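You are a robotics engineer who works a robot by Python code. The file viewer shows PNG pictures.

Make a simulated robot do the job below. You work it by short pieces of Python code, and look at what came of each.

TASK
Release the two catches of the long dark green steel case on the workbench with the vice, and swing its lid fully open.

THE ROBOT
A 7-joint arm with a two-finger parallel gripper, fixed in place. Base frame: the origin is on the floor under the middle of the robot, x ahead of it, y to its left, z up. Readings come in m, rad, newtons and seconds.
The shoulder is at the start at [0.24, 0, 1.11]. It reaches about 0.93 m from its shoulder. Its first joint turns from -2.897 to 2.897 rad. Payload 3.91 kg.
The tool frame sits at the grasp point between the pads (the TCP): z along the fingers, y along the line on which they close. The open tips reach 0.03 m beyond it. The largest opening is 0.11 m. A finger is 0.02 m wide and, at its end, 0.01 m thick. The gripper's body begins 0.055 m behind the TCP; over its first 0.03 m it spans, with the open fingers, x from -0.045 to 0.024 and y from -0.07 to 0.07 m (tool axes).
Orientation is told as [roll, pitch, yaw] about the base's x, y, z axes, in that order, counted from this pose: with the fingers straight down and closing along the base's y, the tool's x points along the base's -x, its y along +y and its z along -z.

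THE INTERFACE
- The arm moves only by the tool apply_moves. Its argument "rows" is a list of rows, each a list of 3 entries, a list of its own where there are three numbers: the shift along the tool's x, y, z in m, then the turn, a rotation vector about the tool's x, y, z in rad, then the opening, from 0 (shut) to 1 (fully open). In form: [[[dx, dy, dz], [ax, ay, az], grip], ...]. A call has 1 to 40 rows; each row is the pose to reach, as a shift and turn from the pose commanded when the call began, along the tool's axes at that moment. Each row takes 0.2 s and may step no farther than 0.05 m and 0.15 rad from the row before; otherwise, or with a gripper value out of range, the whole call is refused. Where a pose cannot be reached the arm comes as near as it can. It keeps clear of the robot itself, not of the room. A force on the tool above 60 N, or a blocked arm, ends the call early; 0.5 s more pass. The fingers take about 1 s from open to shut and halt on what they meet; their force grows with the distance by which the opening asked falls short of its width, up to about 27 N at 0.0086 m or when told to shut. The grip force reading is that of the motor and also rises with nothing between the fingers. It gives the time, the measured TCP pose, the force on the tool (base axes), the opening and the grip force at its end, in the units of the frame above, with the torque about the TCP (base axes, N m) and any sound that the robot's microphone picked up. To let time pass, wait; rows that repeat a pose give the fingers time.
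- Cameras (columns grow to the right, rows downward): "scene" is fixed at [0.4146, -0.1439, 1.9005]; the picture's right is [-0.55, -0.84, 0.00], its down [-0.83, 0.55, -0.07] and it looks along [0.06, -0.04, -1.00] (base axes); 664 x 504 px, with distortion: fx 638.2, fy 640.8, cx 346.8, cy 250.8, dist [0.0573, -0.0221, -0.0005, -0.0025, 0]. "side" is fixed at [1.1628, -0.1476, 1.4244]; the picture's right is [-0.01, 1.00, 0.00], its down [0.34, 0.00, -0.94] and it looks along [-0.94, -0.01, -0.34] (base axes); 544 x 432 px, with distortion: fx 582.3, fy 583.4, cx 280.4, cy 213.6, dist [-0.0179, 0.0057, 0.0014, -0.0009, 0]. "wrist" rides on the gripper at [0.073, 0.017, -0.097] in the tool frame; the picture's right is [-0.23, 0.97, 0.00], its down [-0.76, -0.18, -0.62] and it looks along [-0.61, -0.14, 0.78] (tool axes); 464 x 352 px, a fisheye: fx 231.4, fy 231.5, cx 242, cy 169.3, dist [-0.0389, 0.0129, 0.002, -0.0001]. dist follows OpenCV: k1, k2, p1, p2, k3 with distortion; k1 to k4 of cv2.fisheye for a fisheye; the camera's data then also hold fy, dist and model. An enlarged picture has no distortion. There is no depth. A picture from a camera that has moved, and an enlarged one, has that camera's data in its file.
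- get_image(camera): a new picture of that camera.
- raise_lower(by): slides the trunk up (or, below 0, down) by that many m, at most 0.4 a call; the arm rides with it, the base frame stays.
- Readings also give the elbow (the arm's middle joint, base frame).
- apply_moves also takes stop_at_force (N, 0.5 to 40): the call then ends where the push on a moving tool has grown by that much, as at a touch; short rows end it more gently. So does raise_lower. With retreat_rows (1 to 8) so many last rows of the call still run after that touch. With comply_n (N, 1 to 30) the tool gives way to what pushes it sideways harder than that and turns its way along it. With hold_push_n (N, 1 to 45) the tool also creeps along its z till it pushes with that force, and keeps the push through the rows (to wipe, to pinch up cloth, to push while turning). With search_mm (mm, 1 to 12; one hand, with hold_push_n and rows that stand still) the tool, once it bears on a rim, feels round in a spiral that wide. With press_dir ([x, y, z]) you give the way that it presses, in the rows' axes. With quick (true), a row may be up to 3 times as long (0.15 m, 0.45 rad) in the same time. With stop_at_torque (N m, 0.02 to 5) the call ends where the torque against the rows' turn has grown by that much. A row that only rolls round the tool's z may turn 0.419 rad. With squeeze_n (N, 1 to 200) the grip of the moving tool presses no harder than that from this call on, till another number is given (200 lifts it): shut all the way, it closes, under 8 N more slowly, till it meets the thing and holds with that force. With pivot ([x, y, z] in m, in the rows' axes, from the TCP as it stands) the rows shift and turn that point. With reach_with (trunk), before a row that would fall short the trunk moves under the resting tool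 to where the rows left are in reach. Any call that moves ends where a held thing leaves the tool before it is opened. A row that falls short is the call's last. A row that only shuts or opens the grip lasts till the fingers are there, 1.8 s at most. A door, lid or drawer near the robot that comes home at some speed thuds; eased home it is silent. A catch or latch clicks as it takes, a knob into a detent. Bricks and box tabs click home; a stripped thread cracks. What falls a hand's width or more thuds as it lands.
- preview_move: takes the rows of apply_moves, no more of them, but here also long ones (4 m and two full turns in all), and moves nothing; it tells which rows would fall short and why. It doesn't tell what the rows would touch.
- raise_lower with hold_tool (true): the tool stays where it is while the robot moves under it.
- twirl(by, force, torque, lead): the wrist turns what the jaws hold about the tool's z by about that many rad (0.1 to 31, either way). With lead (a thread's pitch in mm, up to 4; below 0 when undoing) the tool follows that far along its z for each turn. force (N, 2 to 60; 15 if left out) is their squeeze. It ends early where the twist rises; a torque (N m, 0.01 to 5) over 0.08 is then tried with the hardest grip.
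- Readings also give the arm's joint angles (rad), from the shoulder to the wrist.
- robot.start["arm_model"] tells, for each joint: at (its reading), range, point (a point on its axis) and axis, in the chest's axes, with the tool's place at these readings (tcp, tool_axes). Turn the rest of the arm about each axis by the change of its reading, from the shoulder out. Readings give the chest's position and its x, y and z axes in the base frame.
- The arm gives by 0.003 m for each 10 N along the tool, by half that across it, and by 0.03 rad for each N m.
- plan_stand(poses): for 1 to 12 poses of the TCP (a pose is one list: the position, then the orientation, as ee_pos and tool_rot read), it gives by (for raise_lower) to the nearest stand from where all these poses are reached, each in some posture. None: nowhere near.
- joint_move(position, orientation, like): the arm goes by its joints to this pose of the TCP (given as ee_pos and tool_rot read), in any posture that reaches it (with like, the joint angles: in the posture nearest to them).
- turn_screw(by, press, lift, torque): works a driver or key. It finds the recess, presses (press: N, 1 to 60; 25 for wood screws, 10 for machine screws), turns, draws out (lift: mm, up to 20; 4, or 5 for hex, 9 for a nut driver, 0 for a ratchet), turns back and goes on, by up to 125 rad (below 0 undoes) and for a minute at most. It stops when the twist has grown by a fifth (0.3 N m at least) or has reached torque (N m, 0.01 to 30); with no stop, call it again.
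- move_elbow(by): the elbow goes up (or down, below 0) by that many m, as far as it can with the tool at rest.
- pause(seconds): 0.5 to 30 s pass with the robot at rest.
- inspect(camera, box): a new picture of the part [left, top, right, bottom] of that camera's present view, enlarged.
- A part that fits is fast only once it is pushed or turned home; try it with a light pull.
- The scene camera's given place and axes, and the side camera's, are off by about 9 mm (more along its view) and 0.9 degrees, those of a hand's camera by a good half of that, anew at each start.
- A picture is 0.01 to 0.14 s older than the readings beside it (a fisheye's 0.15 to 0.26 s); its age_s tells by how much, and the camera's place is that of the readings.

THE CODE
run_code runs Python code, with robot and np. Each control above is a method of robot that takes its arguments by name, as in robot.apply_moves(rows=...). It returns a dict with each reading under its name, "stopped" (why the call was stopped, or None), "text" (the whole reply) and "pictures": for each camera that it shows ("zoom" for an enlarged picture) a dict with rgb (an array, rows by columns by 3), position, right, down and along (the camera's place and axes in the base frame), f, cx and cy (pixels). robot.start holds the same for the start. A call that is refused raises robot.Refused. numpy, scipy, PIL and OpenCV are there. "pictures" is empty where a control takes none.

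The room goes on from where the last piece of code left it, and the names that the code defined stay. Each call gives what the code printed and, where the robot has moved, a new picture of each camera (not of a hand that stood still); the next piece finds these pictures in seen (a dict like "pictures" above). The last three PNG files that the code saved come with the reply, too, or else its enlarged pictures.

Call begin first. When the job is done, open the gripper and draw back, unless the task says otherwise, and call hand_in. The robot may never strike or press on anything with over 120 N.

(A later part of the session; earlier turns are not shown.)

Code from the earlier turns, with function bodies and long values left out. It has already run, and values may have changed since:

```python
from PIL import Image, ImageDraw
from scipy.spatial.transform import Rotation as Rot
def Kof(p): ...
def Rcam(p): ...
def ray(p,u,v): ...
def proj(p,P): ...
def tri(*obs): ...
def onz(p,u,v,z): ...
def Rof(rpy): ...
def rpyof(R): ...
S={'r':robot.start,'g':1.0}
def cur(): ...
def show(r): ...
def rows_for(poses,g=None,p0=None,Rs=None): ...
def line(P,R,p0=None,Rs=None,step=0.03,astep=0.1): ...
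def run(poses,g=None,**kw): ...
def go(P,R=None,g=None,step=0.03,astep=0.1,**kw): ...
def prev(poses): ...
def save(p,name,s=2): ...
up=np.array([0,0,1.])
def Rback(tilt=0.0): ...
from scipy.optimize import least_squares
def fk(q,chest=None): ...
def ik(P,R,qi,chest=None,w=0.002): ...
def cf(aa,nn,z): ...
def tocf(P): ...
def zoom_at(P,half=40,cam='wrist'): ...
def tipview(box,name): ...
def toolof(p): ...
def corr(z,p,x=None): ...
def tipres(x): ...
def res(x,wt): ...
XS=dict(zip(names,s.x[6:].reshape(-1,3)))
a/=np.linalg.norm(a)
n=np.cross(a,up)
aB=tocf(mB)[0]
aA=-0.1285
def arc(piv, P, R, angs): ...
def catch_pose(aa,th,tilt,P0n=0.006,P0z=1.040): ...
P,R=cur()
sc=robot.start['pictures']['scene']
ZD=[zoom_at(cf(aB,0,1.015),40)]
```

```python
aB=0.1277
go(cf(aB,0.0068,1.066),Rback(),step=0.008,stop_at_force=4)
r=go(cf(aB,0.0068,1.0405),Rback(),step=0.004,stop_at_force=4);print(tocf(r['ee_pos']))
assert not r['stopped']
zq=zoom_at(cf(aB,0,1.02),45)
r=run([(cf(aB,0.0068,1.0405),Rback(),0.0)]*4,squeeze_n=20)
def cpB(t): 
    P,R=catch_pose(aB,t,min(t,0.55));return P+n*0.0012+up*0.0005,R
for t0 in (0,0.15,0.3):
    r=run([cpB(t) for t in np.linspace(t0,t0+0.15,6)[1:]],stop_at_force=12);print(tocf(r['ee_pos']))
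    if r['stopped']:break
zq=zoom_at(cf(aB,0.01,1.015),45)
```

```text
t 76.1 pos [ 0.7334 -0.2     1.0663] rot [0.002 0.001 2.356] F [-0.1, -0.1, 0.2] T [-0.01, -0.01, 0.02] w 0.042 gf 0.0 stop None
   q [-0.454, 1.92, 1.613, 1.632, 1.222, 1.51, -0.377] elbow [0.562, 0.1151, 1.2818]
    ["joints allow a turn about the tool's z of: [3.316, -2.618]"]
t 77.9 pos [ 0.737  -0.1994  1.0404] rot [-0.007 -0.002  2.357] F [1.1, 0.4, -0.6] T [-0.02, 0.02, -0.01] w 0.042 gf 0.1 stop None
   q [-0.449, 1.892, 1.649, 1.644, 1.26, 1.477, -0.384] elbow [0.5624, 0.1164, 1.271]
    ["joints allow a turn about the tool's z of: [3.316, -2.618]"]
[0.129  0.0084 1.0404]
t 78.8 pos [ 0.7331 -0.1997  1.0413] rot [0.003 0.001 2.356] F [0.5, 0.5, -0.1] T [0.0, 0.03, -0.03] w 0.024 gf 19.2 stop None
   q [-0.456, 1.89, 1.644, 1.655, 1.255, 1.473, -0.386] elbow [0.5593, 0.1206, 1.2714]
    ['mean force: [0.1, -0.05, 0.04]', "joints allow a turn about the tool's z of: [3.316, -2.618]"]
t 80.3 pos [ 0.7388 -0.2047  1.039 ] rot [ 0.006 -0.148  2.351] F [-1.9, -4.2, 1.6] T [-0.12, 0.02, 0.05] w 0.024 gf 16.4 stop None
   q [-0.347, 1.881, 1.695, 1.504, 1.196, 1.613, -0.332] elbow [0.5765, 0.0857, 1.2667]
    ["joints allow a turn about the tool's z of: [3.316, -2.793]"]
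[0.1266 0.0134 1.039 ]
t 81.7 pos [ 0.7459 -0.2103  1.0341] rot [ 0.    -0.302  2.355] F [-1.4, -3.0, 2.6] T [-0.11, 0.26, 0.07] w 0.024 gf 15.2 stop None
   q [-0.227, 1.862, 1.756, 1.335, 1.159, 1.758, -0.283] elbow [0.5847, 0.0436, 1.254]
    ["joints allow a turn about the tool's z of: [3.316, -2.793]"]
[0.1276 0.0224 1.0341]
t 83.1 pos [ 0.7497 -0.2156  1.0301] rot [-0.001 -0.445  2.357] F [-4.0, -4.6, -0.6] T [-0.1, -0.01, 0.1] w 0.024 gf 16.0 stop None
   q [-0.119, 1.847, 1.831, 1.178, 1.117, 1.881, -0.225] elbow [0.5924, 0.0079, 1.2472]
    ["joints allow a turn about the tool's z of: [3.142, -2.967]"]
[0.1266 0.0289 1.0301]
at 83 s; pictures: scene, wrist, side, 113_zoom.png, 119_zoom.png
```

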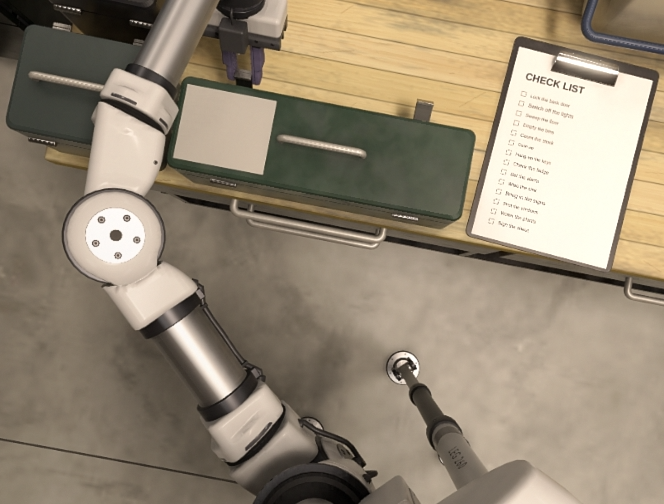

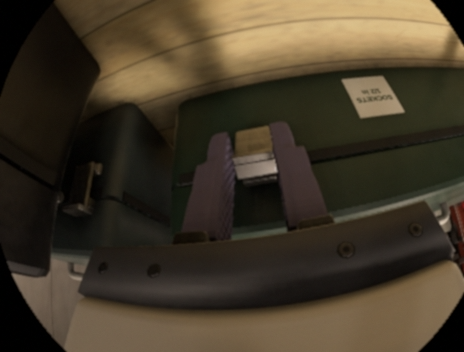

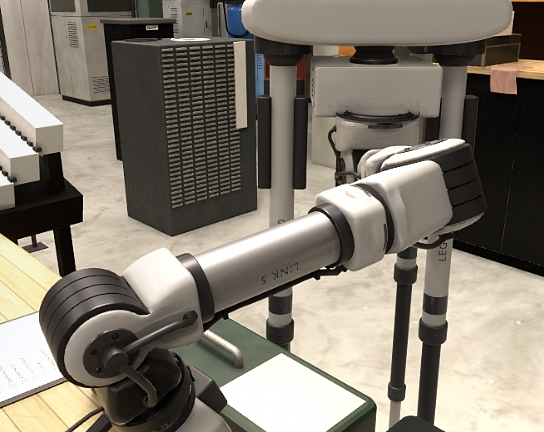

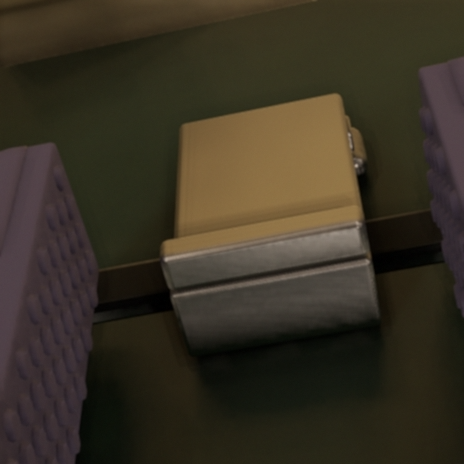

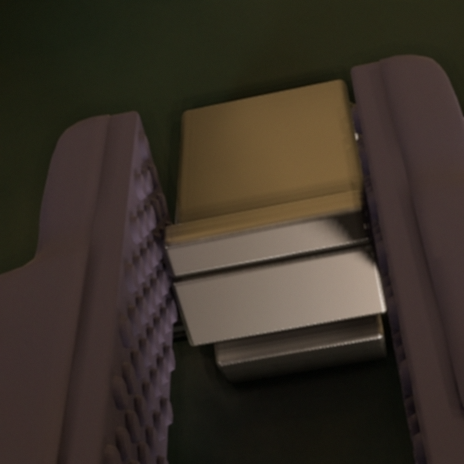

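```python
def cpB(t): 
    P,R=catch_pose(aB,t,min(t,0.45));return P+n*0.0015+up*0.0005,R
prev([cpB(t) for t in np.arange(0.5,1.4,0.05)])
r=run([cpB(0.45)]*3,squeeze_n=8)
for t0 in (0.45,0.67,0.89,1.11):
    r=run([cpB(t) for t in np.linspace(t0,t0+0.22,6)[1:]],stop_at_force=7);print(tocf(r['ee_pos']))
    if r['stopped']:break
P,R=cur()
run([(P,R,0.38)]*4)
go(P+up*0.04+n*0.005,R,step=0.01)
zq=zoom_at(cf(aB,0.015,1.0),45)
```

```text
every row is in reach
t 83.8 pos [ 0.7497 -0.2152  1.0302] rot [-0.001 -0.452  2.358] F [-4.1, -6.1, 0.5] T [-0.17, 0.04, 0.13] w 0.024 gf 8.1 stop None
   q [-0.115, 1.847, 1.833, 1.173, 1.117, 1.887, -0.223] elbow [0.5902, 0.0053, 1.247]
    ['mean force: [-3.39, -6.44, 0.18]', "joints allow a turn about the tool's z of: [3.142, -2.967]"]
t 85.1 pos [ 0.7526 -0.2165  1.0274] rot [-0.001 -0.458  2.353] F [-5.8, -3.4, 1.9] T [-0.08, 0.21, 0.18] w 0.024 gf 8.3 stop None
   q [-0.096, 1.834, 1.841, 1.14, 1.124, 1.895, -0.206] elbow [0.5901, -0.0003, 1.2428]
    ["joints allow a turn about the tool's z of: [3.142, -2.967]"]
[0.128  0.0315 1.0274]
t 86.7 pos [ 0.7579 -0.2205  1.018 ] rot [ 0.001 -0.453  2.355] F [-4.3, -2.8, 0.3] T [-0.04, 0.13, 0.18] w 0.0239 gf 8.9 stop None
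   q [-0.079, 1.819, 1.848, 1.108, 1.134, 1.887, -0.195] elbow [0.5915, -0.0102, 1.2388]
    ["joints allow a turn about the tool's z of: [3.142, -2.967]"]
[0.1289 0.0381 1.018 ]
t 87.9 pos [ 0.7588 -0.2219  1.0138] rot [ 0.001 -0.447  2.357] F [-5.1, -0.2, 2.2] T [-0.01, 0.13, 0.1] w 0.0239 gf 7.8 stop None
   q [-0.075, 1.813, 1.85, 1.105, 1.141, 1.878, -0.194] elbow [0.5935, -0.0085, 1.2356]
    ["joints allow a turn about the tool's z of: [3.142, -2.967]"]
[0.1286 0.0397 1.0138]
t 89.5 pos [ 0.7619 -0.2245  1.0096] rot [-0.004 -0.443  2.35 ] F [-0.8, -0.4, 0.0] T [0.0, -0.06, 0.02] w 0.0239 gf 8.0 stop stopped in row 5: the force on the tool changed by as much as was asked; the commanded pose now lies on the row's line, as far along as the tool got
   q [-0.068, 1.806, 1.855, 1.101, 1.152, 1.871, -0.188] elbow [0.5948, -0.0097, 1.2347]
    ["joints allow a turn about the tool's z of: [3.142, -2.967]", "stopped in row 5: the force on the tool changed by as much as was asked; the commanded pose now lies on the row's line, as far along as the tool got"]
[0.1289 0.0438 1.0096]
t 90.9 pos [ 0.7603 -0.2244  1.0105] rot [-0.004 -0.443  2.35 ] F [0.2, 0.1, -0.9] T [0.01, -0.02, -0.04] w 0.0423 gf 0.0 stop None
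   q [-0.068, 1.806, 1.855, 1.101, 1.152, 1.871, -0.188] elbow [0.5948, -0.0097, 1.2347]
    ['mean force: [-0.23, -0.11, -0.39]', "joints allow a turn about the tool's z of: [3.142, -2.967]"]
t 92.1 pos [ 0.7674 -0.2269  1.0502] rot [-0.003 -0.443  2.349] F [0.4, 0.5, 0.2] T [0.02, 0.0, 0.0] w 0.0423 gf 0.1 stop None
   q [-0.044, 1.85, 1.833, 1.037, 1.133, 1.936, -0.159] elbow [0.5898, -0.0188, 1.2486]
    ["joints allow a turn about the tool's z of: [3.142, -2.967]"]
at 92 s; pictures: scene, wrist, side, 130_zoom.png
```

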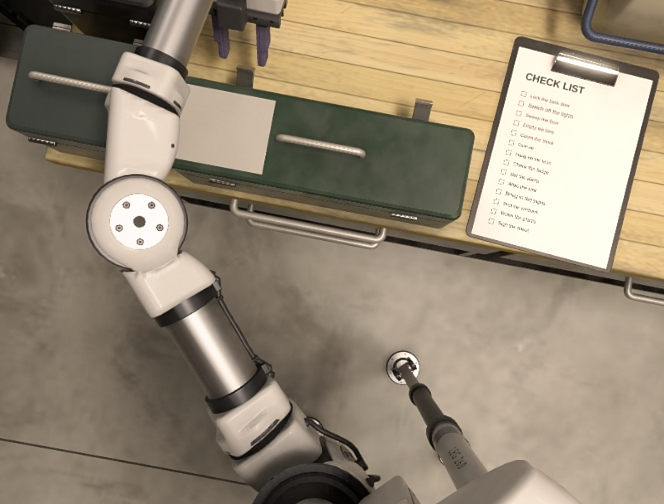

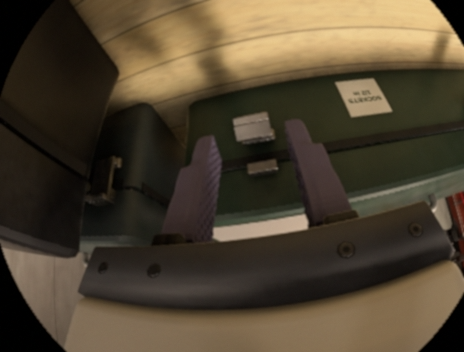

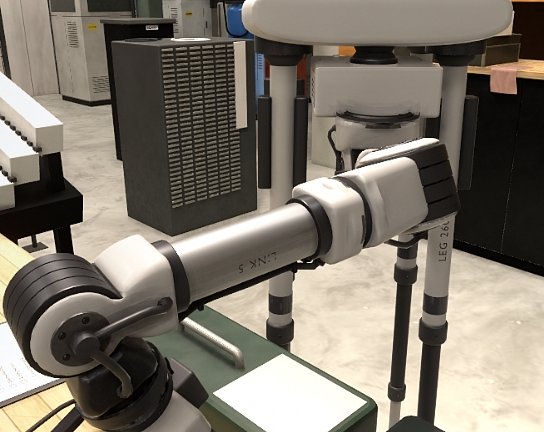

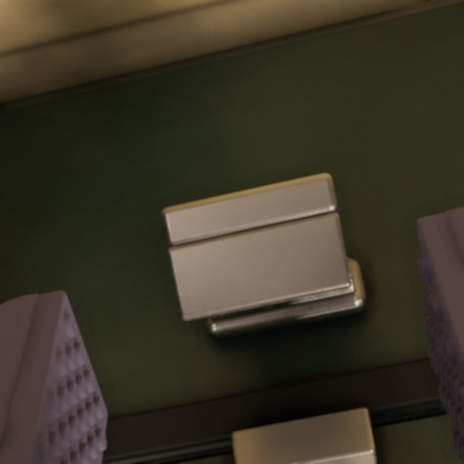

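```python
go(cf(0.10,0.05,1.17),Rback(0.1),g=1.0)
def Ryaw(d): return Rot.from_euler('z',d).as_matrix()@Rback()
H=[]
def look(P,R,targets):
    r=go(P,R,astep=0.13);r=robot.pause(seconds=0.6);S['r']=r
    out=[zoom_at(T,h) for T,h in targets];H.append(out);return out
hc=cf(0,-0.072,1.08)
o=look(cf(0.0,-0.04,1.20),Rback(),[(hc,70)])
o=look(cf(-0.03,-0.09,1.19),Ryaw(-np.pi/2),[(hc,60)])
o=look(cf(0.0,-0.12,1.19),Ryaw(-np.pi),[(hc,70)])
```

```text
t 93.6 pos [ 0.7427 -0.2503  1.1702] rot [-0.004 -0.108  2.355] F [0.3, 0.3, -0.1] T [-0.04, 0.03, 0.01] w 0.1097 gf 0.1 stop None
   q [-0.211, 2.047, 1.611, 1.272, 1.075, 1.775, -0.295] elbow [0.5591, 0.036, 1.3229]
    ["joints allow a turn about the tool's z of: [3.316, -2.618]"]
t 95.0 pos [ 0.6109 -0.2556  1.1954] rot [0.002 0.008 2.356] F [-0.2, 0.1, -0.1] T [0.02, -0.02, 0.01] w 0.1097 gf 0.0 stop None
   q [-0.393, 1.993, 1.264, 1.772, 1.091, 1.754, -0.705] elbow [0.5536, 0.0945, 1.315]
    ["joints allow a turn about the tool's z of: [3.665, -2.269]"]
t 98.6 pos [ 0.5574 -0.2393  1.1915] rot [0.002 0.    0.777] F [-0.3, 1.1, 0.0] T [-0.01, 0.01, -0.02] w 0.1097 gf 0.1 stop None
   q [-0.394, 1.864, 1.115, 1.948, 1.11, 1.862, 0.674] elbow [0.5668, 0.1012, 1.2798]
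    ["joints allow a turn about the tool's z of: [2.269, -3.84]"]
t 102.2 pos [ 0.5527 -0.202   1.19  ] rot [ 0.003 -0.002 -0.787] F [-0.6, -0.8, -0.3] T [0.02, -0.04, 0.0] w 0.1097 gf 0.1 stop None
   q [-0.522, 1.88, 1.086, 2.025, 1.066, 1.841, 2.279] elbow [0.5455, 0.1405, 1.2873]
    ["joints allow a turn about the tool's z of: [0.698, -5.411]"]
at 103 s; pictures: scene, wrist, side, 136_zoom.png, 140_zoom.png, 144_zoom.png
```

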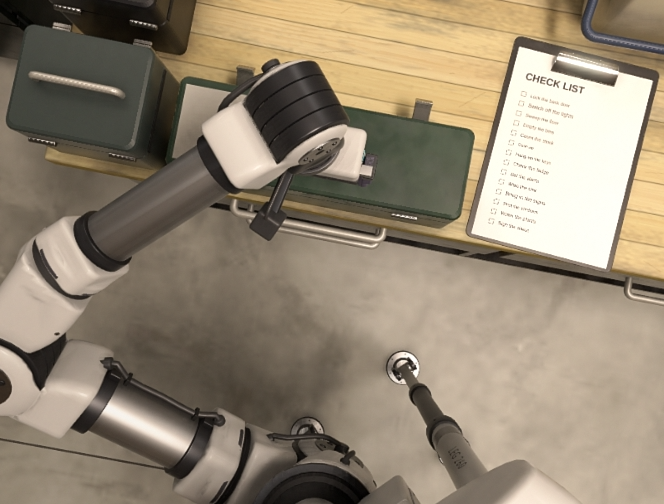

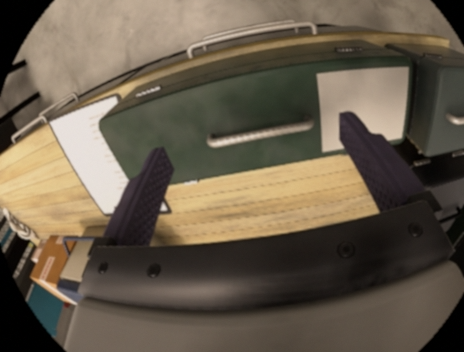

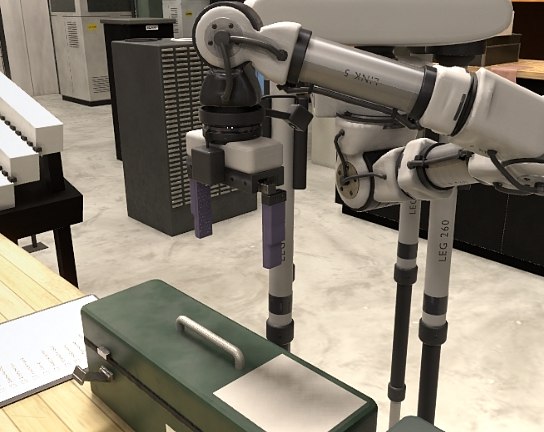

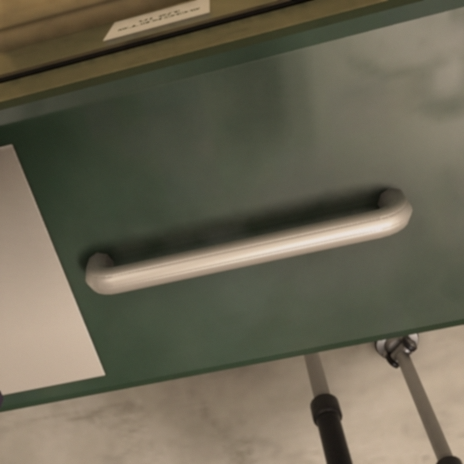

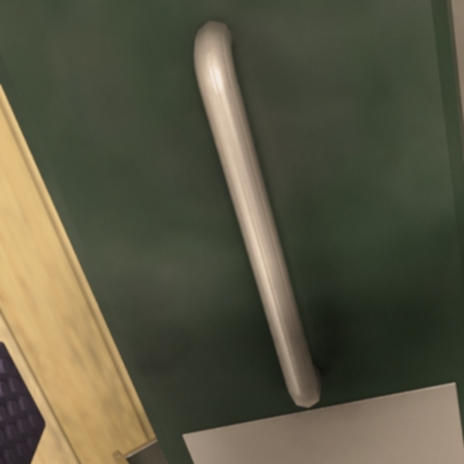

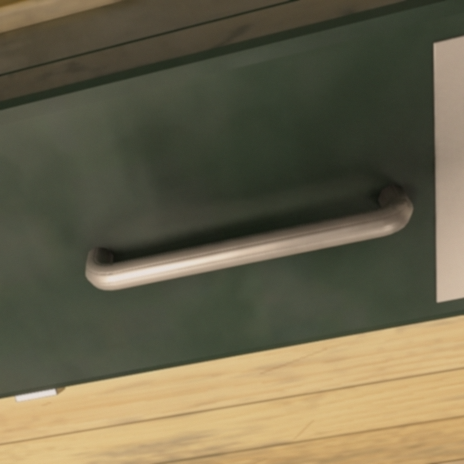

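```python
hz=[corr(o[0][1],o[0][0]) for o in H]
X,e=tri((hz[0],105,375),(hz[1],456,383),(hz[2],434,43));print('paper rear',tocf(X),e)
X,e=tri((hz[0],12,145),(hz[1],183,434),(hz[2],437,302));print('paper front',tocf(X),e)
# bar centre line from its silhouettes
mids=[[(150,274),(350,230)],[(226,115),(285,325)],[(150,267),(350,229)]]
def barres(x):
    p=cf(0,x[0],x[1]);d=a+n*x[2];out=[]
    for z,ms in zip(hz,mids):
        for uv in ms:
            o,dd=ray(z,*uv);c=np.cross(d,dd);out.append((o-p)@c/np.linalg.norm(c))
    return out
sb=least_squares(barres,[-0.07,1.08,0]);print('bar n,z,slope',sb.x,sb.fun)
print(tocf(onz(hz[0],86,275,sb.x[1])),tocf(onz(hz[0],412,210,sb.x[1])))
HG=[]
hgA=cf(-0.128,-0.135,1.012);hgB=cf(0.128,-0.135,1.012)
for P in [cf(-0.07,-0.17,1.15),cf(0.07,-0.17,1.15)]:
    r=go(P,Ryaw(-np.pi));r=robot.pause(seconds=0.6);S['r']=r
    HG.append([zoom_at(hgA,40),zoom_at(hgB,40)])
im=np.vstack([np.hstack([x[1]['rgb'] for x in row]) for row in HG]);Image.fromarray(im).save('hg.png')
```

```text
paper rear [ 0.0699 -0.1216  1.0569] [0.0009, 0.0002, 0.001]
paper front [ 0.0705 -0.0226  1.0565] [0.0006, 0.0003, 0.0007]
bar n,z,slope [-0.0717  1.0717 -0.0046] [ 0.0003 -0.0002 -0.0001 -0.      0.0003 -0.0002]
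[ 0.0581 -0.0674  1.0717] [-0.0567 -0.0688  1.0717]
t 104.1 pos [ 0.4727 -0.2134  1.1532] rot [ 0.001 -0.001 -0.785] F [-0.2, 0.5, 0.7] T [-0.02, -0.02, 0.01] w 0.1097 gf 0.1 stop None
   q [-0.496, 1.888, 1.086, 2.255, 1.018, 1.717, 2.047] elbow [0.5516, 0.1341, 1.2896]
    ["joints allow a turn about the tool's z of: [1.047, -5.236]"]
t 106.2 pos [ 0.5666 -0.1139  1.1464] rot [-0.004 -0.003 -0.793] F [-0.1, -0.1, 0.4] T [0.03, -0.01, -0.01] w 0.1097 gf 0.0 stop None
   q [-0.831, 1.843, 1.131, 2.175, 1.087, 1.752, 2.484] elbow [0.4962, 0.2333, 1.2692]
    ["joints allow a turn about the tool's z of: [0.524, -5.585]"]
at 107 s; pictures: scene, wrist, side, hg.png
```

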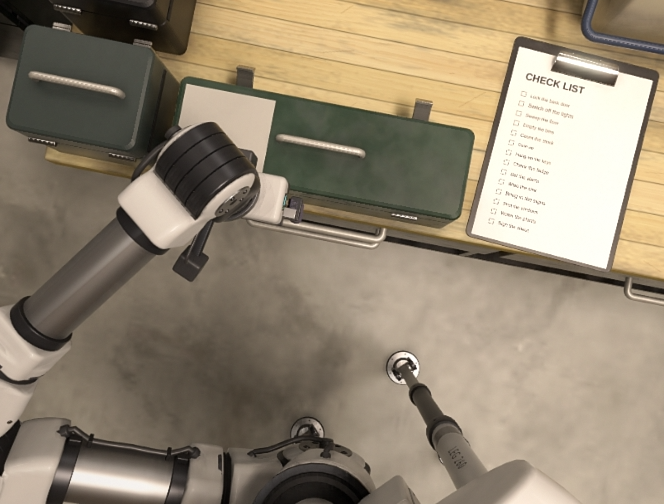

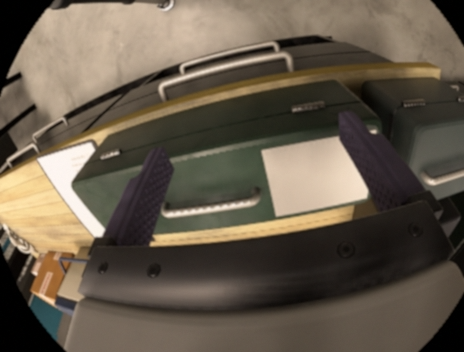

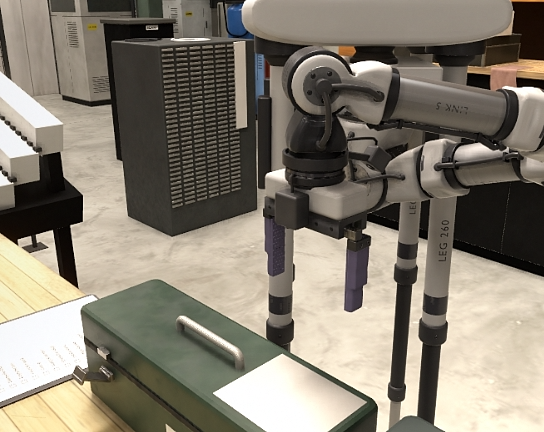

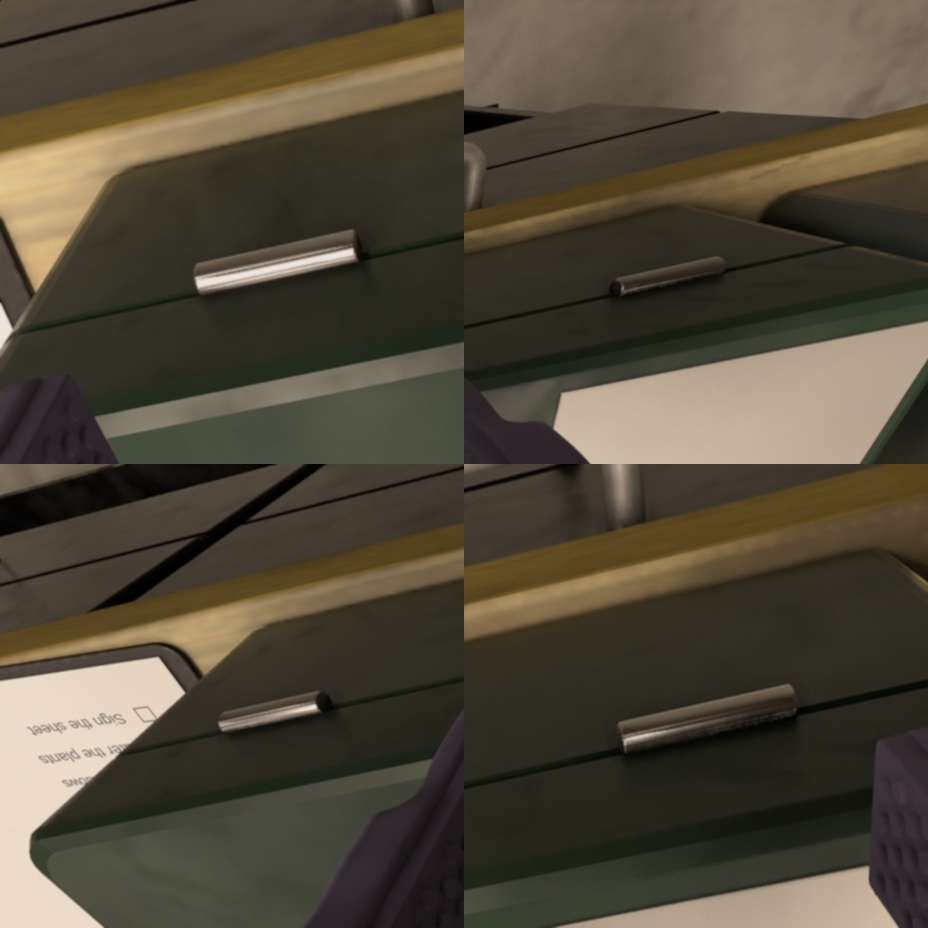

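```python
g=[[corr(z,p) for p,z in row] for row in HG]
for nm,o in {'A1':[(g[0][0],198,281),(g[1][0],222,724-464)],'A2':[(g[0][0],357,246),(g[1][0],323,701-464)],
 'B1':[(g[0][1],616-464,289),(g[1][1],622-464,737-464)],'B2':[(g[0][1],722-464,265),(g[1][1],795-464,700-464)]}.items():
    X,e=tri(*o);print(nm,tocf(X),e)
print('bench edge',tocf(onz(g[0][0],0,157,0.928)),tocf(onz(g[0][0],460,47,0.928)),'case rear foot',tocf(onz(g[0][0],300,130,0.928)))
```

```text
A1 [-0.1447 -0.1376  1.0164] [0.0008, 0.0008]
A2 [-0.1103 -0.1365  1.0133] [0.0008, 0.0008]
B1 [ 0.1094 -0.1358  1.0091] [0.0009, 0.0009]
B2 [ 0.1453 -0.1368  1.0105] [0.0006, 0.0006]
bench edge [-0.2193 -0.1435  0.928 ] [-0.0885 -0.1444  0.928 ] case rear foot [-0.1361 -0.1325  0.928 ]
at 107 s; pictures: none, as the robot has not moved
```

```python
HN,HZ=-0.1365,1.012
BN,BZ=-0.0717,1.0717
def lidpose(th,beta,ag=0.025,d=0.005,phi=0.,back=0.,hn=None,hz_=None):
    hn=HN if hn is None else hn; hz_=HZ if hz_ is None else hz_
    zt=-np.cos(beta)*up-np.sin(beta)*a;xt=np.sin(beta)*up-np.cos(beta)*a
    R=np.array([xt,np.cross(zt,xt),zt]).T
    ax=np.cross(n,up)  # lifts the front
    R=Rot.from_rotvec(-ax*phi).as_matrix()@R
    P=cf(ag,BN,BZ)-R[:,2]*(0.03-d+back)
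    Q=Rot.from_rotvec(ax*th).as_matrix();h=cf(0,hn,hz_)
    return h+Q@(P-h),Q@R
print(tocf(lidpose(1.57,0.8)[0]))
for beta in (0.7,0.85,0.95):
    q=np.array([-0.8,1.8,1.2,2.0,1.0,1.2,1.0]);print('beta',beta)
    for th in np.radians([0,20,40,60,80,100,115,130]):
        P,R=lidpose(th,beta);q,e=ik(P,R,q)
        pts_=fk(q)[2]
        print(round(np.degrees(th)),round(e,4),q.round(2),'el',pts_[3].round(2),'wr',pts_[5].round(2),tocf(pts_[5]).round(2))
```

```text
[ 0.0429 -0.2136  1.0769]
beta 0.7
0 0.0 [-0.68  1.62  1.38  1.84  0.83  1.47  1.17] el [0.54 0.2  1.18] wr [ 0.71 -0.11  1.25] [ 0.17 -0.07  1.25]
20 0.0 [-0.88  1.51  1.27  2.07  0.95  1.3   1.28] el [0.5  0.26 1.15] wr [ 0.65 -0.05  1.26] [ 0.17 -0.16  1.26]
40 0.0 [-1.08  1.33  1.21  2.29  1.06  1.16  1.44] el [0.44 0.29 1.08] wr [0.59 0.01 1.23] [ 0.17 -0.24  1.23]
60 0.0 [-1.3   1.07  1.26  2.45  1.14  1.09  1.71] el [0.36 0.3  0.99] wr [0.54 0.06 1.19] [ 0.17 -0.31  1.19]
80 0.0 [-1.59  0.75  1.45  2.52  1.14  1.11  2.12] el [0.27 0.25 0.9 ] wr [0.51 0.09 1.12] [ 0.17 -0.36  1.12]
100 0.0 [-1.99  0.59  1.83  2.47  0.99  1.16  2.65] el [0.19 0.19 0.85] wr [0.49 0.11 1.03] [ 0.17 -0.38  1.03]
115 0.0 [-2.31  0.46  2.15  2.38  0.9   1.29  2.99] el [0.16 0.13 0.83] wr [0.5  0.11 0.97] [ 0.17 -0.38  0.97]
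130 0.0406 [-2.85  0.22  2.56  2.27  0.9   1.58  2.99] el [0.2  0.03 0.8 ] wr [0.52 0.11 0.94] [ 0.19 -0.36  0.94]
beta 0.85
0 0.0 [-0.7   1.53  1.37  1.8   0.77  1.48  1.21] el [0.54 0.2  1.15] wr [ 0.73 -0.09  1.22] [ 0.2  -0.07  1.22]
20 0.0 [-0.87  1.42  1.27  2.02  0.87  1.34  1.35] el [0.5  0.25 1.11] wr [ 0.68 -0.04  1.23] [ 0.2  -0.15  1.23]
40 0.0 [-1.04  1.24  1.21  2.21  0.97  1.24  1.54] el [0.44 0.28 1.05] wr [0.62 0.01 1.22] [ 0.2  -0.22  1.22]
60 0.0 [-1.23  1.    1.23  2.35  1.03  1.2   1.81] el [0.37 0.28 0.97] wr [0.58 0.06 1.17] [ 0.2  -0.29  1.17]
80 0.0 [-1.47  0.7   1.35  2.42  1.04  1.25  2.17] el [0.3  0.23 0.89] wr [0.54 0.09 1.11] [ 0.2  -0.33  1.11]
100 0.0 [-1.82  0.48  1.65  2.39  0.97  1.35  2.61] el [0.23 0.17 0.84] wr [0.53 0.11 1.04] [ 0.2  -0.36  1.04]
115 0.0 [-2.05  0.45  1.91  2.31  0.86  1.39  2.98] el [0.2  0.14 0.83] wr [0.53 0.11 0.98] [ 0.2  -0.36  0.98]
130 0.0261 [-2.85  0.13  2.56  2.21  0.91  1.72  2.99] el [0.23 0.02 0.8 ] wr [0.55 0.11 0.95] [ 0.21 -0.34  0.95]
beta 0.95
0 0.0 [-0.7   1.46  1.36  1.78  0.73  1.49  1.23] el [0.54 0.2  1.13] wr [ 0.74 -0.08  1.21] [ 0.21 -0.07  1.21]
20 0.0 [-0.86  1.36  1.27  1.98  0.82  1.37  1.39] el [0.5  0.25 1.09] wr [ 0.69 -0.03  1.22] [ 0.21 -0.14  1.22]
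40 0.0 [-1.02  1.19  1.21  2.15  0.91  1.29  1.6 ] el [0.45 0.27 1.03] wr [0.64 0.01 1.2 ] [ 0.21 -0.21  1.2 ]
60 0.0 [-1.18  0.96  1.22  2.29  0.97  1.27  1.87] el [0.38 0.27 0.96] wr [0.6  0.06 1.16] [ 0.21 -0.27  1.16]
80 0.0 [-1.38  0.68  1.29  2.35  0.99  1.33  2.2 ] el [0.32 0.22 0.88] wr [0.57 0.09 1.11] [ 0.21 -0.32  1.11]
100 0.0 [-1.66  0.4   1.49  2.33  0.97  1.48  2.57] el [0.26 0.15 0.83] wr [0.55 0.1  1.04] [ 0.21 -0.34  1.04]
115 0.0 [-1.92  0.35  1.76  2.27  0.89  1.53  2.91] el [0.23 0.12 0.82] wr [0.55 0.11 0.99] [ 0.21 -0.34  0.99]
130 0.0166 [-2.84  0.08  2.56  2.17  0.91  1.81  2.99] el [0.25 0.02 0.8 ] wr [0.56 0.1  0.95] [ 0.22 -0.33  0.95]
at 107 s; pictures: none, as the robot has not moved
```

```python
BETA=0.85
Pg,Rg=lidpose(0,BETA)
Ppre=Pg+up*0.05
go(cf(0.05,-0.11,1.19),Ryaw(-np.pi/2),g=0.35,astep=0.13)
go(Ppre,Rg)
r=robot.pause(seconds=0.5);S['r']=r
prev([(Pg,Rg)]+[lidpose(t,BETA) for t in np.radians(np.arange(5,131,5))])
```

```text
t 109.8 pos [ 0.5987 -0.1732  1.1888] rot [0.003 0.002 0.79 ] F [-0.1, -0.2, -0.3] T [-0.02, 0.03, -0.01] w 0.0678 gf 0.0 stop None
   q [-0.66, 2.011, 1.204, 1.944, 1.021, 1.719, 0.941] elbow [0.5124, 0.1685, 1.3214]
    ["joints allow a turn about the tool's z of: [2.094, -4.014]"]
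t 112.5 pos [ 0.6199 -0.2016  1.1377] rot [-0.005  0.846  0.779] F [-0.5, 0.1, 0.1] T [0.01, -0.01, 0.01] w 0.0437 gf 0.0 stop None
   q [-0.66, 1.524, 1.234, 1.772, 0.759, 1.567, 1.114] elbow [0.5421, 0.1927, 1.1513]
    ["joints allow a turn about the tool's z of: [2.094, -4.712]"]
every row is in reach
at 113 s; pictures: scene, wrist, side
```

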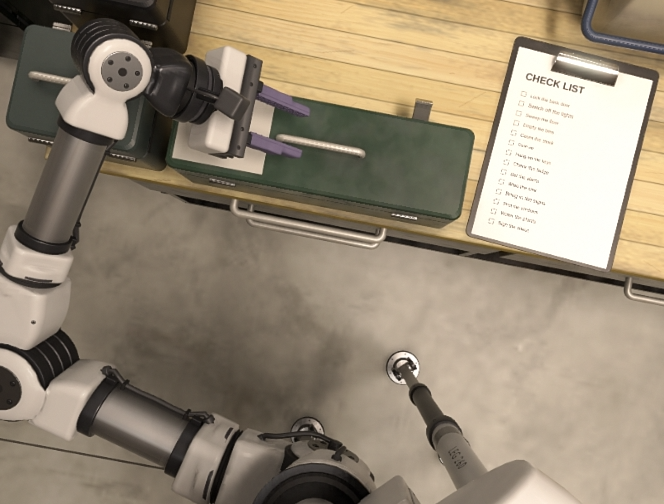

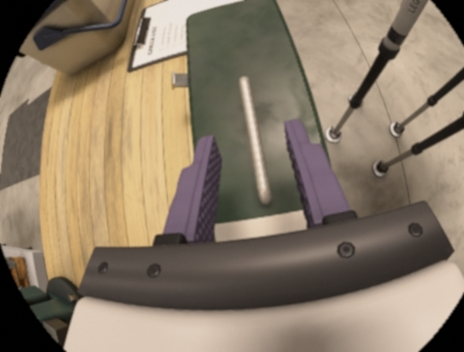

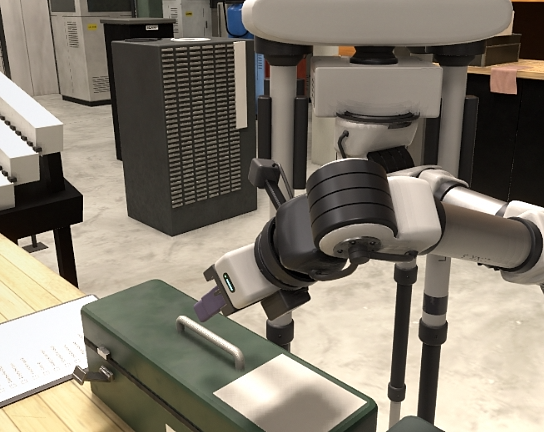

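```python
r=go(Pg,Rg,step=0.004,stop_at_force=4)
r=robot.pause(seconds=0.8);S['r']=r;show(r);print(tocf(r['ee_pos']),tocf(Pg))
zs=robot.inspect(camera='side',box=[160,270,300,390])
zq=zoom_at(cf(0.025,BN,BZ),55)
```

```text
t 116.0 pos [ 0.6181 -0.2038  1.0887] rot [0.001 0.849 0.783] F [-0.2, 0.0, 0.0] T [0.0, 0.03, -0.03] w 0.0386 gf 0.1 stop None
   q [-0.677, 1.452, 1.306, 1.803, 0.833, 1.536, 1.152] elbow [0.5408, 0.1994, 1.1244]
    ["joints allow a turn about the tool's z of: [2.094, -4.712]"]
t 116.8 pos [ 0.6181 -0.2037  1.089 ] rot [0.001 0.849 0.783] F [0.6, -0.6, -0.2] T [0.03, -0.01, 0.01] w 0.0386 gf 0.1 stop None
   q [-0.677, 1.452, 1.306, 1.803, 0.833, 1.536, 1.152] elbow [0.5408, 0.1994, 1.1244]
    ['mean force: [-0.21, -0.07, -0.01]']
[ 0.0418 -0.0725  1.089 ] [ 0.0438 -0.0717  1.0882]
at 117 s; pictures: scene, wrist, side, 166_zoom.png, 168_zoom.png
```

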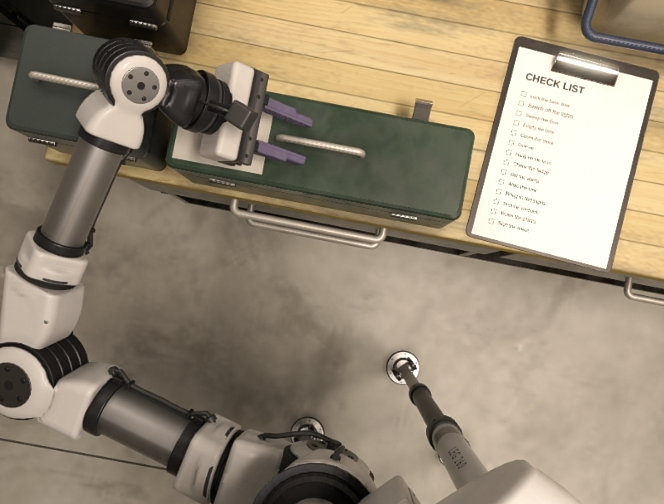

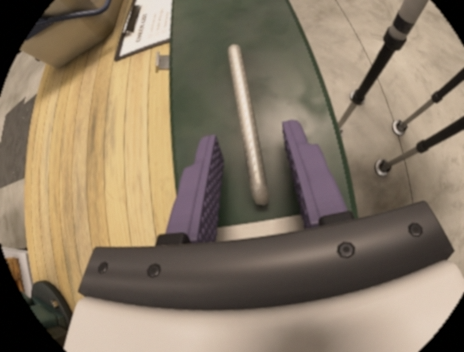

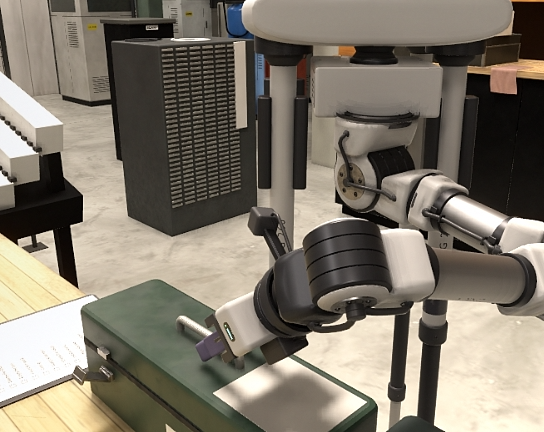

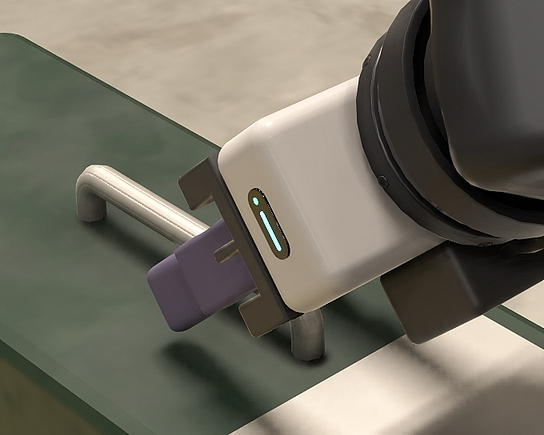

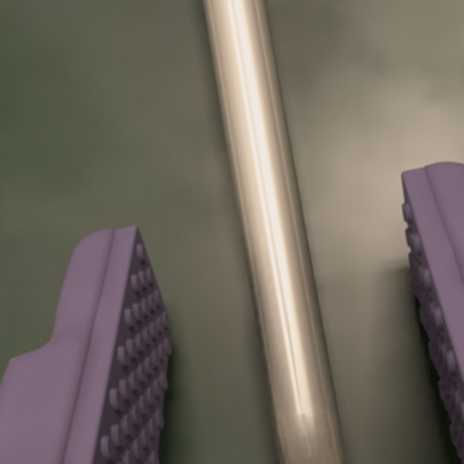

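```python
D=0.0075
LP=lambda t: lidpose(np.radians(t),BETA,d=D)
go(*LP(0),step=0.002,stop_at_force=4)
r=run([(*LP(0),0.0)]*5,squeeze_n=25)
import re,io,contextlib
def meas(t):
    r=robot.pause(seconds=0.6);S['r']=r
    F=np.array(r.get('mean force',r['force']));T=np.array(r['ft_torque']);P=np.array(r['ee_pos'])
    ax=np.cross(n,up);h=cf(0,HN,HZ)
    rad=Rot.from_rotvec(ax*np.radians(t)).apply(cf(0,BN,BZ)-h);rad/=np.linalg.norm(rad);tan=np.cross(ax,rad)
    tau=(T+np.cross(P-h,F))@ax
    print(f"th {t:5.1f} Frad {F@rad:5.1f} Ftan {F@tan:5.1f} Fa {F@a:5.1f} Fn {F@n:5.1f} Fz {F[2]:5.1f} Tax {T@ax:5.2f} tau {tau:5.2f} w {r['gripper_width']} err {tocf(P)-tocf(LP(t)[0])} q {np.round(r['joint angles'],2)}")
    return F@rad,F@tan,tau
def swing(t0,t1,lim_=12,ds=1.5):
    k=int(np.ceil(abs(t1-t0)/ds))
    rows=rows_for([LP(t) for t in np.linspace(t0,t1,k+1)[1:]])
    r=robot.apply_moves(rows=rows,stop_at_force=lim_);S['r']=r
    ex=[l for l in r['text'].split('\n') if 'sound' in l or 'short' in l or 'heard' in l]
    if r['stopped'] or ex: print(r['stopped'],ex)
    return r
meas(0)
for t in (0,5,10):
    r=swing(t,t+5);meas(t+5)
    if r['stopped']:break
```

```text
t 117.5 pos [ 0.6197 -0.2037  1.0863] rot [0.001 0.849 0.783] F [-1.4, 0.4, 0.9] T [0.02, -0.02, -0.02] w 0.0386 gf 0.1 stop None
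   q [-0.674, 1.449, 1.309, 1.798, 0.836, 1.536, 1.155] elbow [0.5403, 0.2008, 1.1246]
    ["joints allow a turn about the tool's z of: [2.094, -4.712]"]
t 118.6 pos [ 0.6197 -0.2054  1.0858] rot [0.004 0.849 0.788] F [-2.3, 1.7, -0.9] T [0.02, 0.05, 0.1] w 0.0097 gf 26.7 stop None
   q [-0.675, 1.449, 1.309, 1.803, 0.836, 1.532, 1.15] elbow [0.5403, 0.2008, 1.1246]
    ['mean force: [-1.71, 2.08, 0.03]', "joints allow a turn about the tool's z of: [2.094, -4.712]"]
th   0.0 Frad  -2.6 Ftan   2.5 Fa   0.1 Fn  -3.6 Fz   0.1 Tax -0.06 tau  0.21 w 0.0096 err [-0.0002  0.0016 -0.0007] q [-0.68  1.45  1.31  1.8   0.84  1.53  1.15]
th   5.0 Frad   0.3 Ftan  -3.3 Fa  -1.3 Fn   2.7 Fz  -2.0 Tax  0.01 tau -0.31 w 0.0096 err [ 0.0006  0.0003 -0.0007] q [-0.72  1.43  1.28  1.86  0.86  1.49  1.18]
th  10.0 Frad  -4.4 Ftan  -2.7 Fa  -1.2 Fn  -0.5 Fz  -5.1 Tax  0.02 tau -0.19 w 0.0096 err [-0.0007 -0.0003 -0.001 ] q [-0.76  1.4   1.26  1.92  0.89  1.46  1.22]
th  15.0 Frad  -8.4 Ftan  -3.8 Fa  -1.7 Fn  -1.2 Fz  -9.1 Tax -0.03 tau -0.32 w 0.0096 err [0.0009 0.0004 0.0004] q [-0.8   1.37  1.23  1.97  0.91  1.43  1.26]
at 125 s; pictures: scene, wrist, side
```

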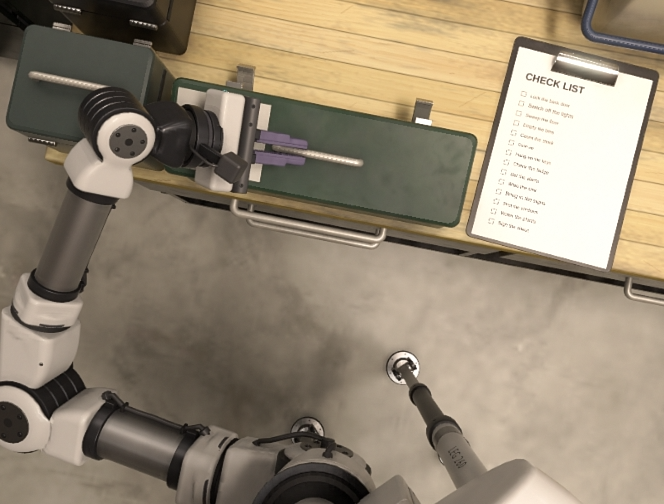

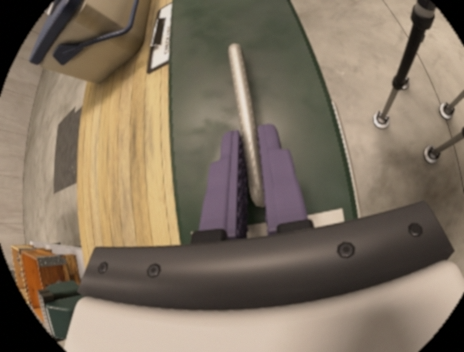

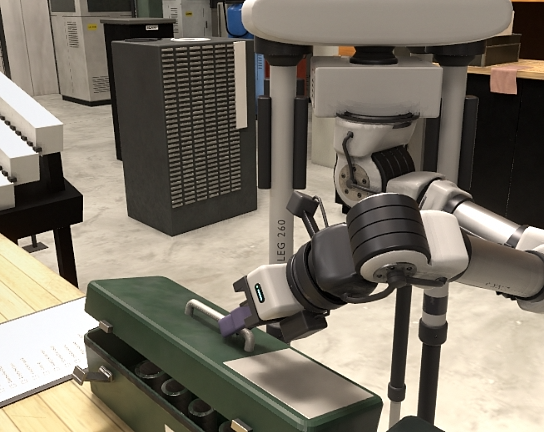

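```python
OFF=np.zeros(3)
def LP(t):
    P,R=lidpose(np.radians(t),BETA,d=D);return P+OFF,R
def radv(t):
    v=Rot.from_rotvec(np.cross(n,up)*np.radians(t)).apply(cf(0,BN,BZ)-cf(0,HN,HZ));return v/np.linalg.norm(v)
OFF+=radv(15)*-0.0014
TH=15
def adv(t1,st=5,lim_=12):
    global TH,OFF
    while TH<t1-1e-6:
        r=swing(TH,TH+st,lim_);TH+=st
        fr,ft,tau=meas(TH)
        if r['stopped']:return False
        OFF=OFF+radv(TH)*np.clip(fr/9000,-0.001,0.001)
    return True
adv(60);print(OFF@n,OFF[2])
```

```text
th  20.0 Frad   1.5 Ftan  -2.9 Fa  -1.3 Fn   3.3 Fz  -0.0 Tax  0.10 tau -0.20 w 0.0096 err [0.0002 0.0014 0.0014] q [-0.85  1.34  1.22  2.02  0.93  1.39  1.31]
th  25.0 Frad   5.5 Ftan  -2.6 Fa  -3.2 Fn   4.5 Fz   4.1 Tax  0.16 tau -0.16 w 0.0096 err [ 0.0003 -0.0008  0.0025] q [-0.89  1.3   1.21  2.08  0.96  1.36  1.35]
th  30.0 Frad   6.8 Ftan  -2.4 Fa  -0.5 Fn   4.3 Fz   5.8 Tax  0.17 tau -0.14 w 0.0096 err [-0.0011  0.0005  0.0001] q [-0.93  1.26  1.19  2.12  0.98  1.34  1.4 ]
th  35.0 Frad   3.8 Ftan  -2.4 Fa  -2.5 Fn   3.1 Fz   3.2 Tax  0.14 tau -0.14 w 0.0096 err [-0.0004 -0.0007  0.0005] q [-0.98  1.22  1.18  2.17  1.    1.31  1.45]
th  40.0 Frad   3.0 Ftan  -1.8 Fa  -5.3 Fn   2.2 Fz   2.7 Tax  0.12 tau -0.09 w 0.0096 err [ 0.      0.0001 -0.0018] q [-1.01  1.17  1.18  2.21  1.02  1.3   1.5 ]
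th  45.0 Frad  -5.5 Ftan  -3.0 Fa  -4.6 Fn   2.8 Fz  -5.6 Tax  0.07 tau -0.16 w 0.0096 err [ 0.0007 -0.0003 -0.0014] q [-1.06  1.12  1.17  2.25  1.04  1.28  1.56]
th  50.0 Frad  -8.5 Ftan  -2.7 Fa   0.6 Fn   3.1 Fz  -8.4 Tax -0.01 tau -0.19 w 0.0096 err [-0.0002  0.0008 -0.0003] q [-1.1   1.06  1.17  2.29  1.06  1.27  1.62]
th  55.0 Frad  -7.8 Ftan  -0.5 Fa  -3.4 Fn   1.6 Fz  -7.7 Tax -0.09 tau -0.05 w 0.0096 err [-0.0002  0.0005  0.0001] q [-1.15  0.99  1.18  2.33  1.08  1.26  1.69]
th  60.0 Frad  -4.8 Ftan  -0.6 Fa  -2.4 Fn   1.6 Fz  -4.5 Tax -0.01 tau -0.02 w 0.0096 err [-0.0001 -0.0007  0.0012] q [-1.2   0.91  1.19  2.35  1.08  1.27  1.78]
0.0001670757126363726 -0.0019472901785466752
at 141 s; pictures: scene, wrist, side
```

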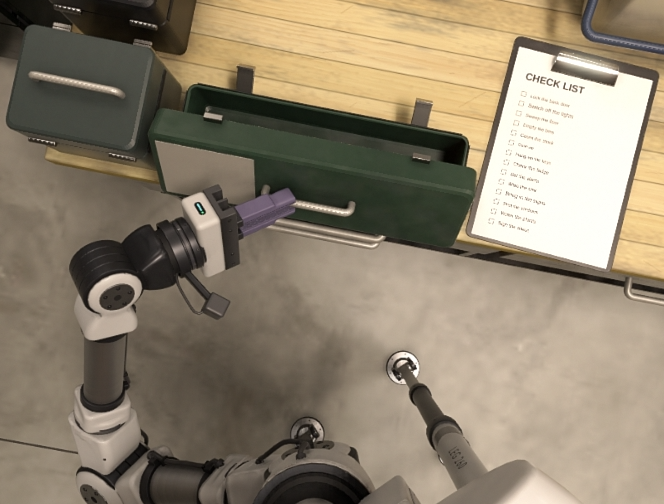

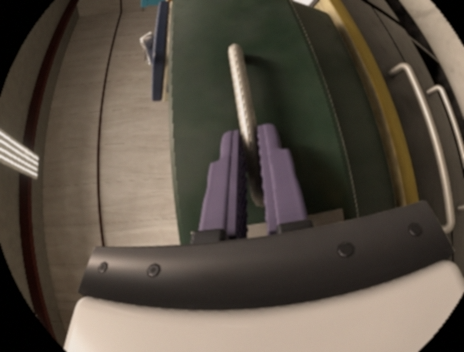

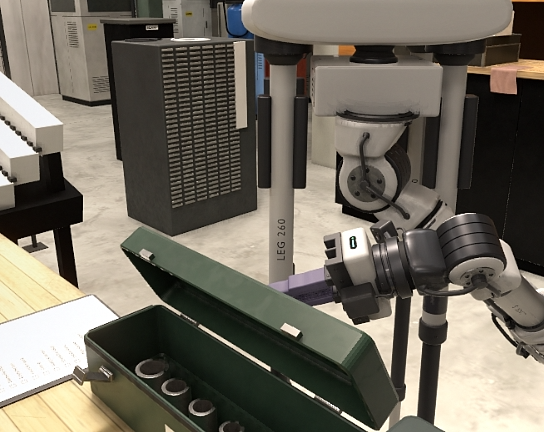

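```python
def adv2(t1,st,lim_=10,taul=-0.2):
    global TH,OFF
    while TH<t1-1e-6:
        r=swing(TH,TH+st,lim_,ds=1.0);TH+=st
        fr,ft,tau=meas(TH)
        if r['stopped'] or tau<taul:return False
        OFF=OFF+radv(TH)*np.clip(fr/14000,-0.0007,0.0007)
    return True
ok=adv2(85,5)
if ok: ok=adv2(100,2.5)
print(TH,OFF@n,OFF[2])
```

```text
th  65.0 Frad   1.1 Ftan  -0.5 Fa  -4.0 Fn   0.1 Fz   1.2 Tax  0.06 tau -0.01 w 0.0096 err [ 0.0007 -0.0025 -0.0004] q [-1.26  0.83  1.21  2.38  1.09  1.28  1.87]
th  70.0 Frad   4.7 Ftan   1.0 Fa  -2.8 Fn  -2.7 Fz   3.9 Tax -0.03 tau  0.03 w 0.0096 err [0.0012 0.0013 0.0015] q [-1.3   0.76  1.23  2.39  1.1   1.29  1.95]
th  75.0 Frad   3.9 Ftan   0.5 Fa  -0.5 Fn  -2.2 Fz   3.3 Tax  0.06 tau  0.06 w 0.0096 err [ 0.0006 -0.0007 -0.0004] q [-1.38  0.67  1.27  2.41  1.11  1.31  2.04]
th  80.0 Frad   2.5 Ftan  -0.7 Fa   0.4 Fn  -0.8 Fz   2.5 Tax  0.16 tau  0.06 w 0.0096 err [ 0.0006 -0.0004 -0.    ] q [-1.44  0.61  1.31  2.42  1.1   1.33  2.13]
th  85.0 Frad   1.2 Ftan   1.2 Fa   2.4 Fn  -1.7 Fz   0.2 Tax  0.07 tau  0.17 w 0.0096 err [-0.0006 -0.0001 -0.001 ] q [-1.51  0.52  1.35  2.42  1.1   1.37  2.22]
th  87.5 Frad  -2.3 Ftan   2.1 Fa   0.2 Fn  -0.2 Fz  -3.1 Tax -0.11 tau  0.12 w 0.0096 err [-0.0013  0.0015  0.0005] q [-1.55  0.48  1.38  2.42  1.1   1.39  2.27]
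th  90.0 Frad  -1.4 Ftan   0.6 Fa  -1.1 Fn   0.5 Fz  -1.4 Tax  0.01 tau  0.08 w 0.0096 err [ 0.0007 -0.0008 -0.0008] q [-1.61  0.42  1.42  2.41  1.09  1.42  2.33]
th  92.5 Frad  -4.7 Ftan   2.1 Fa   2.8 Fn   1.9 Fz  -4.8 Tax -0.12 tau  0.14 w 0.0096 err [-0.0005 -0.0003  0.001 ] q [-1.65  0.39  1.44  2.41  1.09  1.44  2.36]
th  95.0 Frad  -0.7 Ftan   1.9 Fa  -2.3 Fn  -0.7 Fz  -1.9 Tax -0.05 tau  0.14 w 0.0096 err [ 0.0007 -0.0005 -0.0006] q [-1.72  0.34  1.5   2.4   1.09  1.48  2.42]
th  97.5 Frad   0.1 Ftan   2.6 Fa   1.4 Fn  -1.7 Fz  -1.9 Tax -0.08 tau  0.17 w 0.0096 err [-0.0001 -0.0003 -0.0009] q [-1.78  0.3   1.55  2.4   1.09  1.5   2.46]
th 100.0 Frad   0.9 Ftan   2.1 Fa   2.7 Fn  -2.0 Fz  -1.1 Tax -0.01 tau  0.19 w 0.0096 err [0.0007 0.001  0.0014] q [-1.86  0.27  1.62  2.39  1.08  1.52  2.51]
100.0 0.00012486286837176775 -0.0015193012553084745
at 160 s; pictures: scene, wrist, side
```

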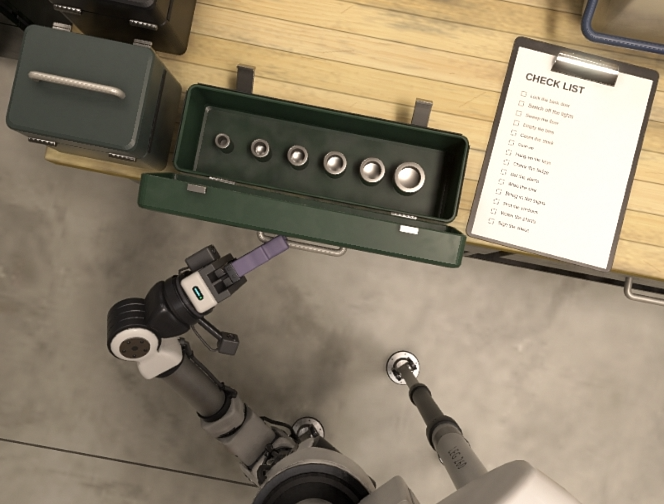

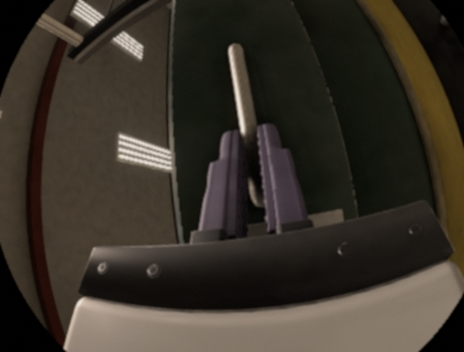

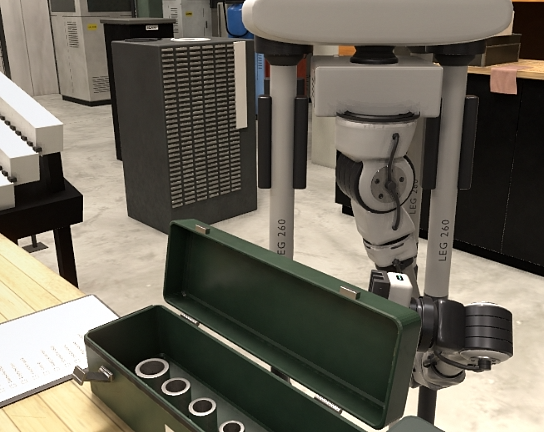

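```python
ok=adv2(116,2,lim_=8,taul=0.0)
print(TH,OFF@n,OFF[2])
zs=robot.inspect(camera='side',box=[60,200,440,432])
```

```text
th 102.0 Frad   0.3 Ftan   1.4 Fa   5.5 Fn  -1.0 Fz  -1.0 Tax  0.08 tau  0.22 w 0.0096 err [-0.0006 -0.0002 -0.001 ] q [-1.96  0.27  1.72  2.38  1.06  1.52  2.56]
th 104.0 Frad   1.9 Ftan  -0.0 Fa   3.2 Fn  -1.5 Fz   1.1 Tax -0.05 tau -0.08 w 0.0096 err [ 0.0002 -0.0008 -0.0001] q [-2.    0.27  1.76  2.37  1.05  1.52  2.61]
104.0 0.00010905200762500287 -0.0015080875795920568
at 163 s; pictures: scene, wrist, side, 226_zoom.png
```

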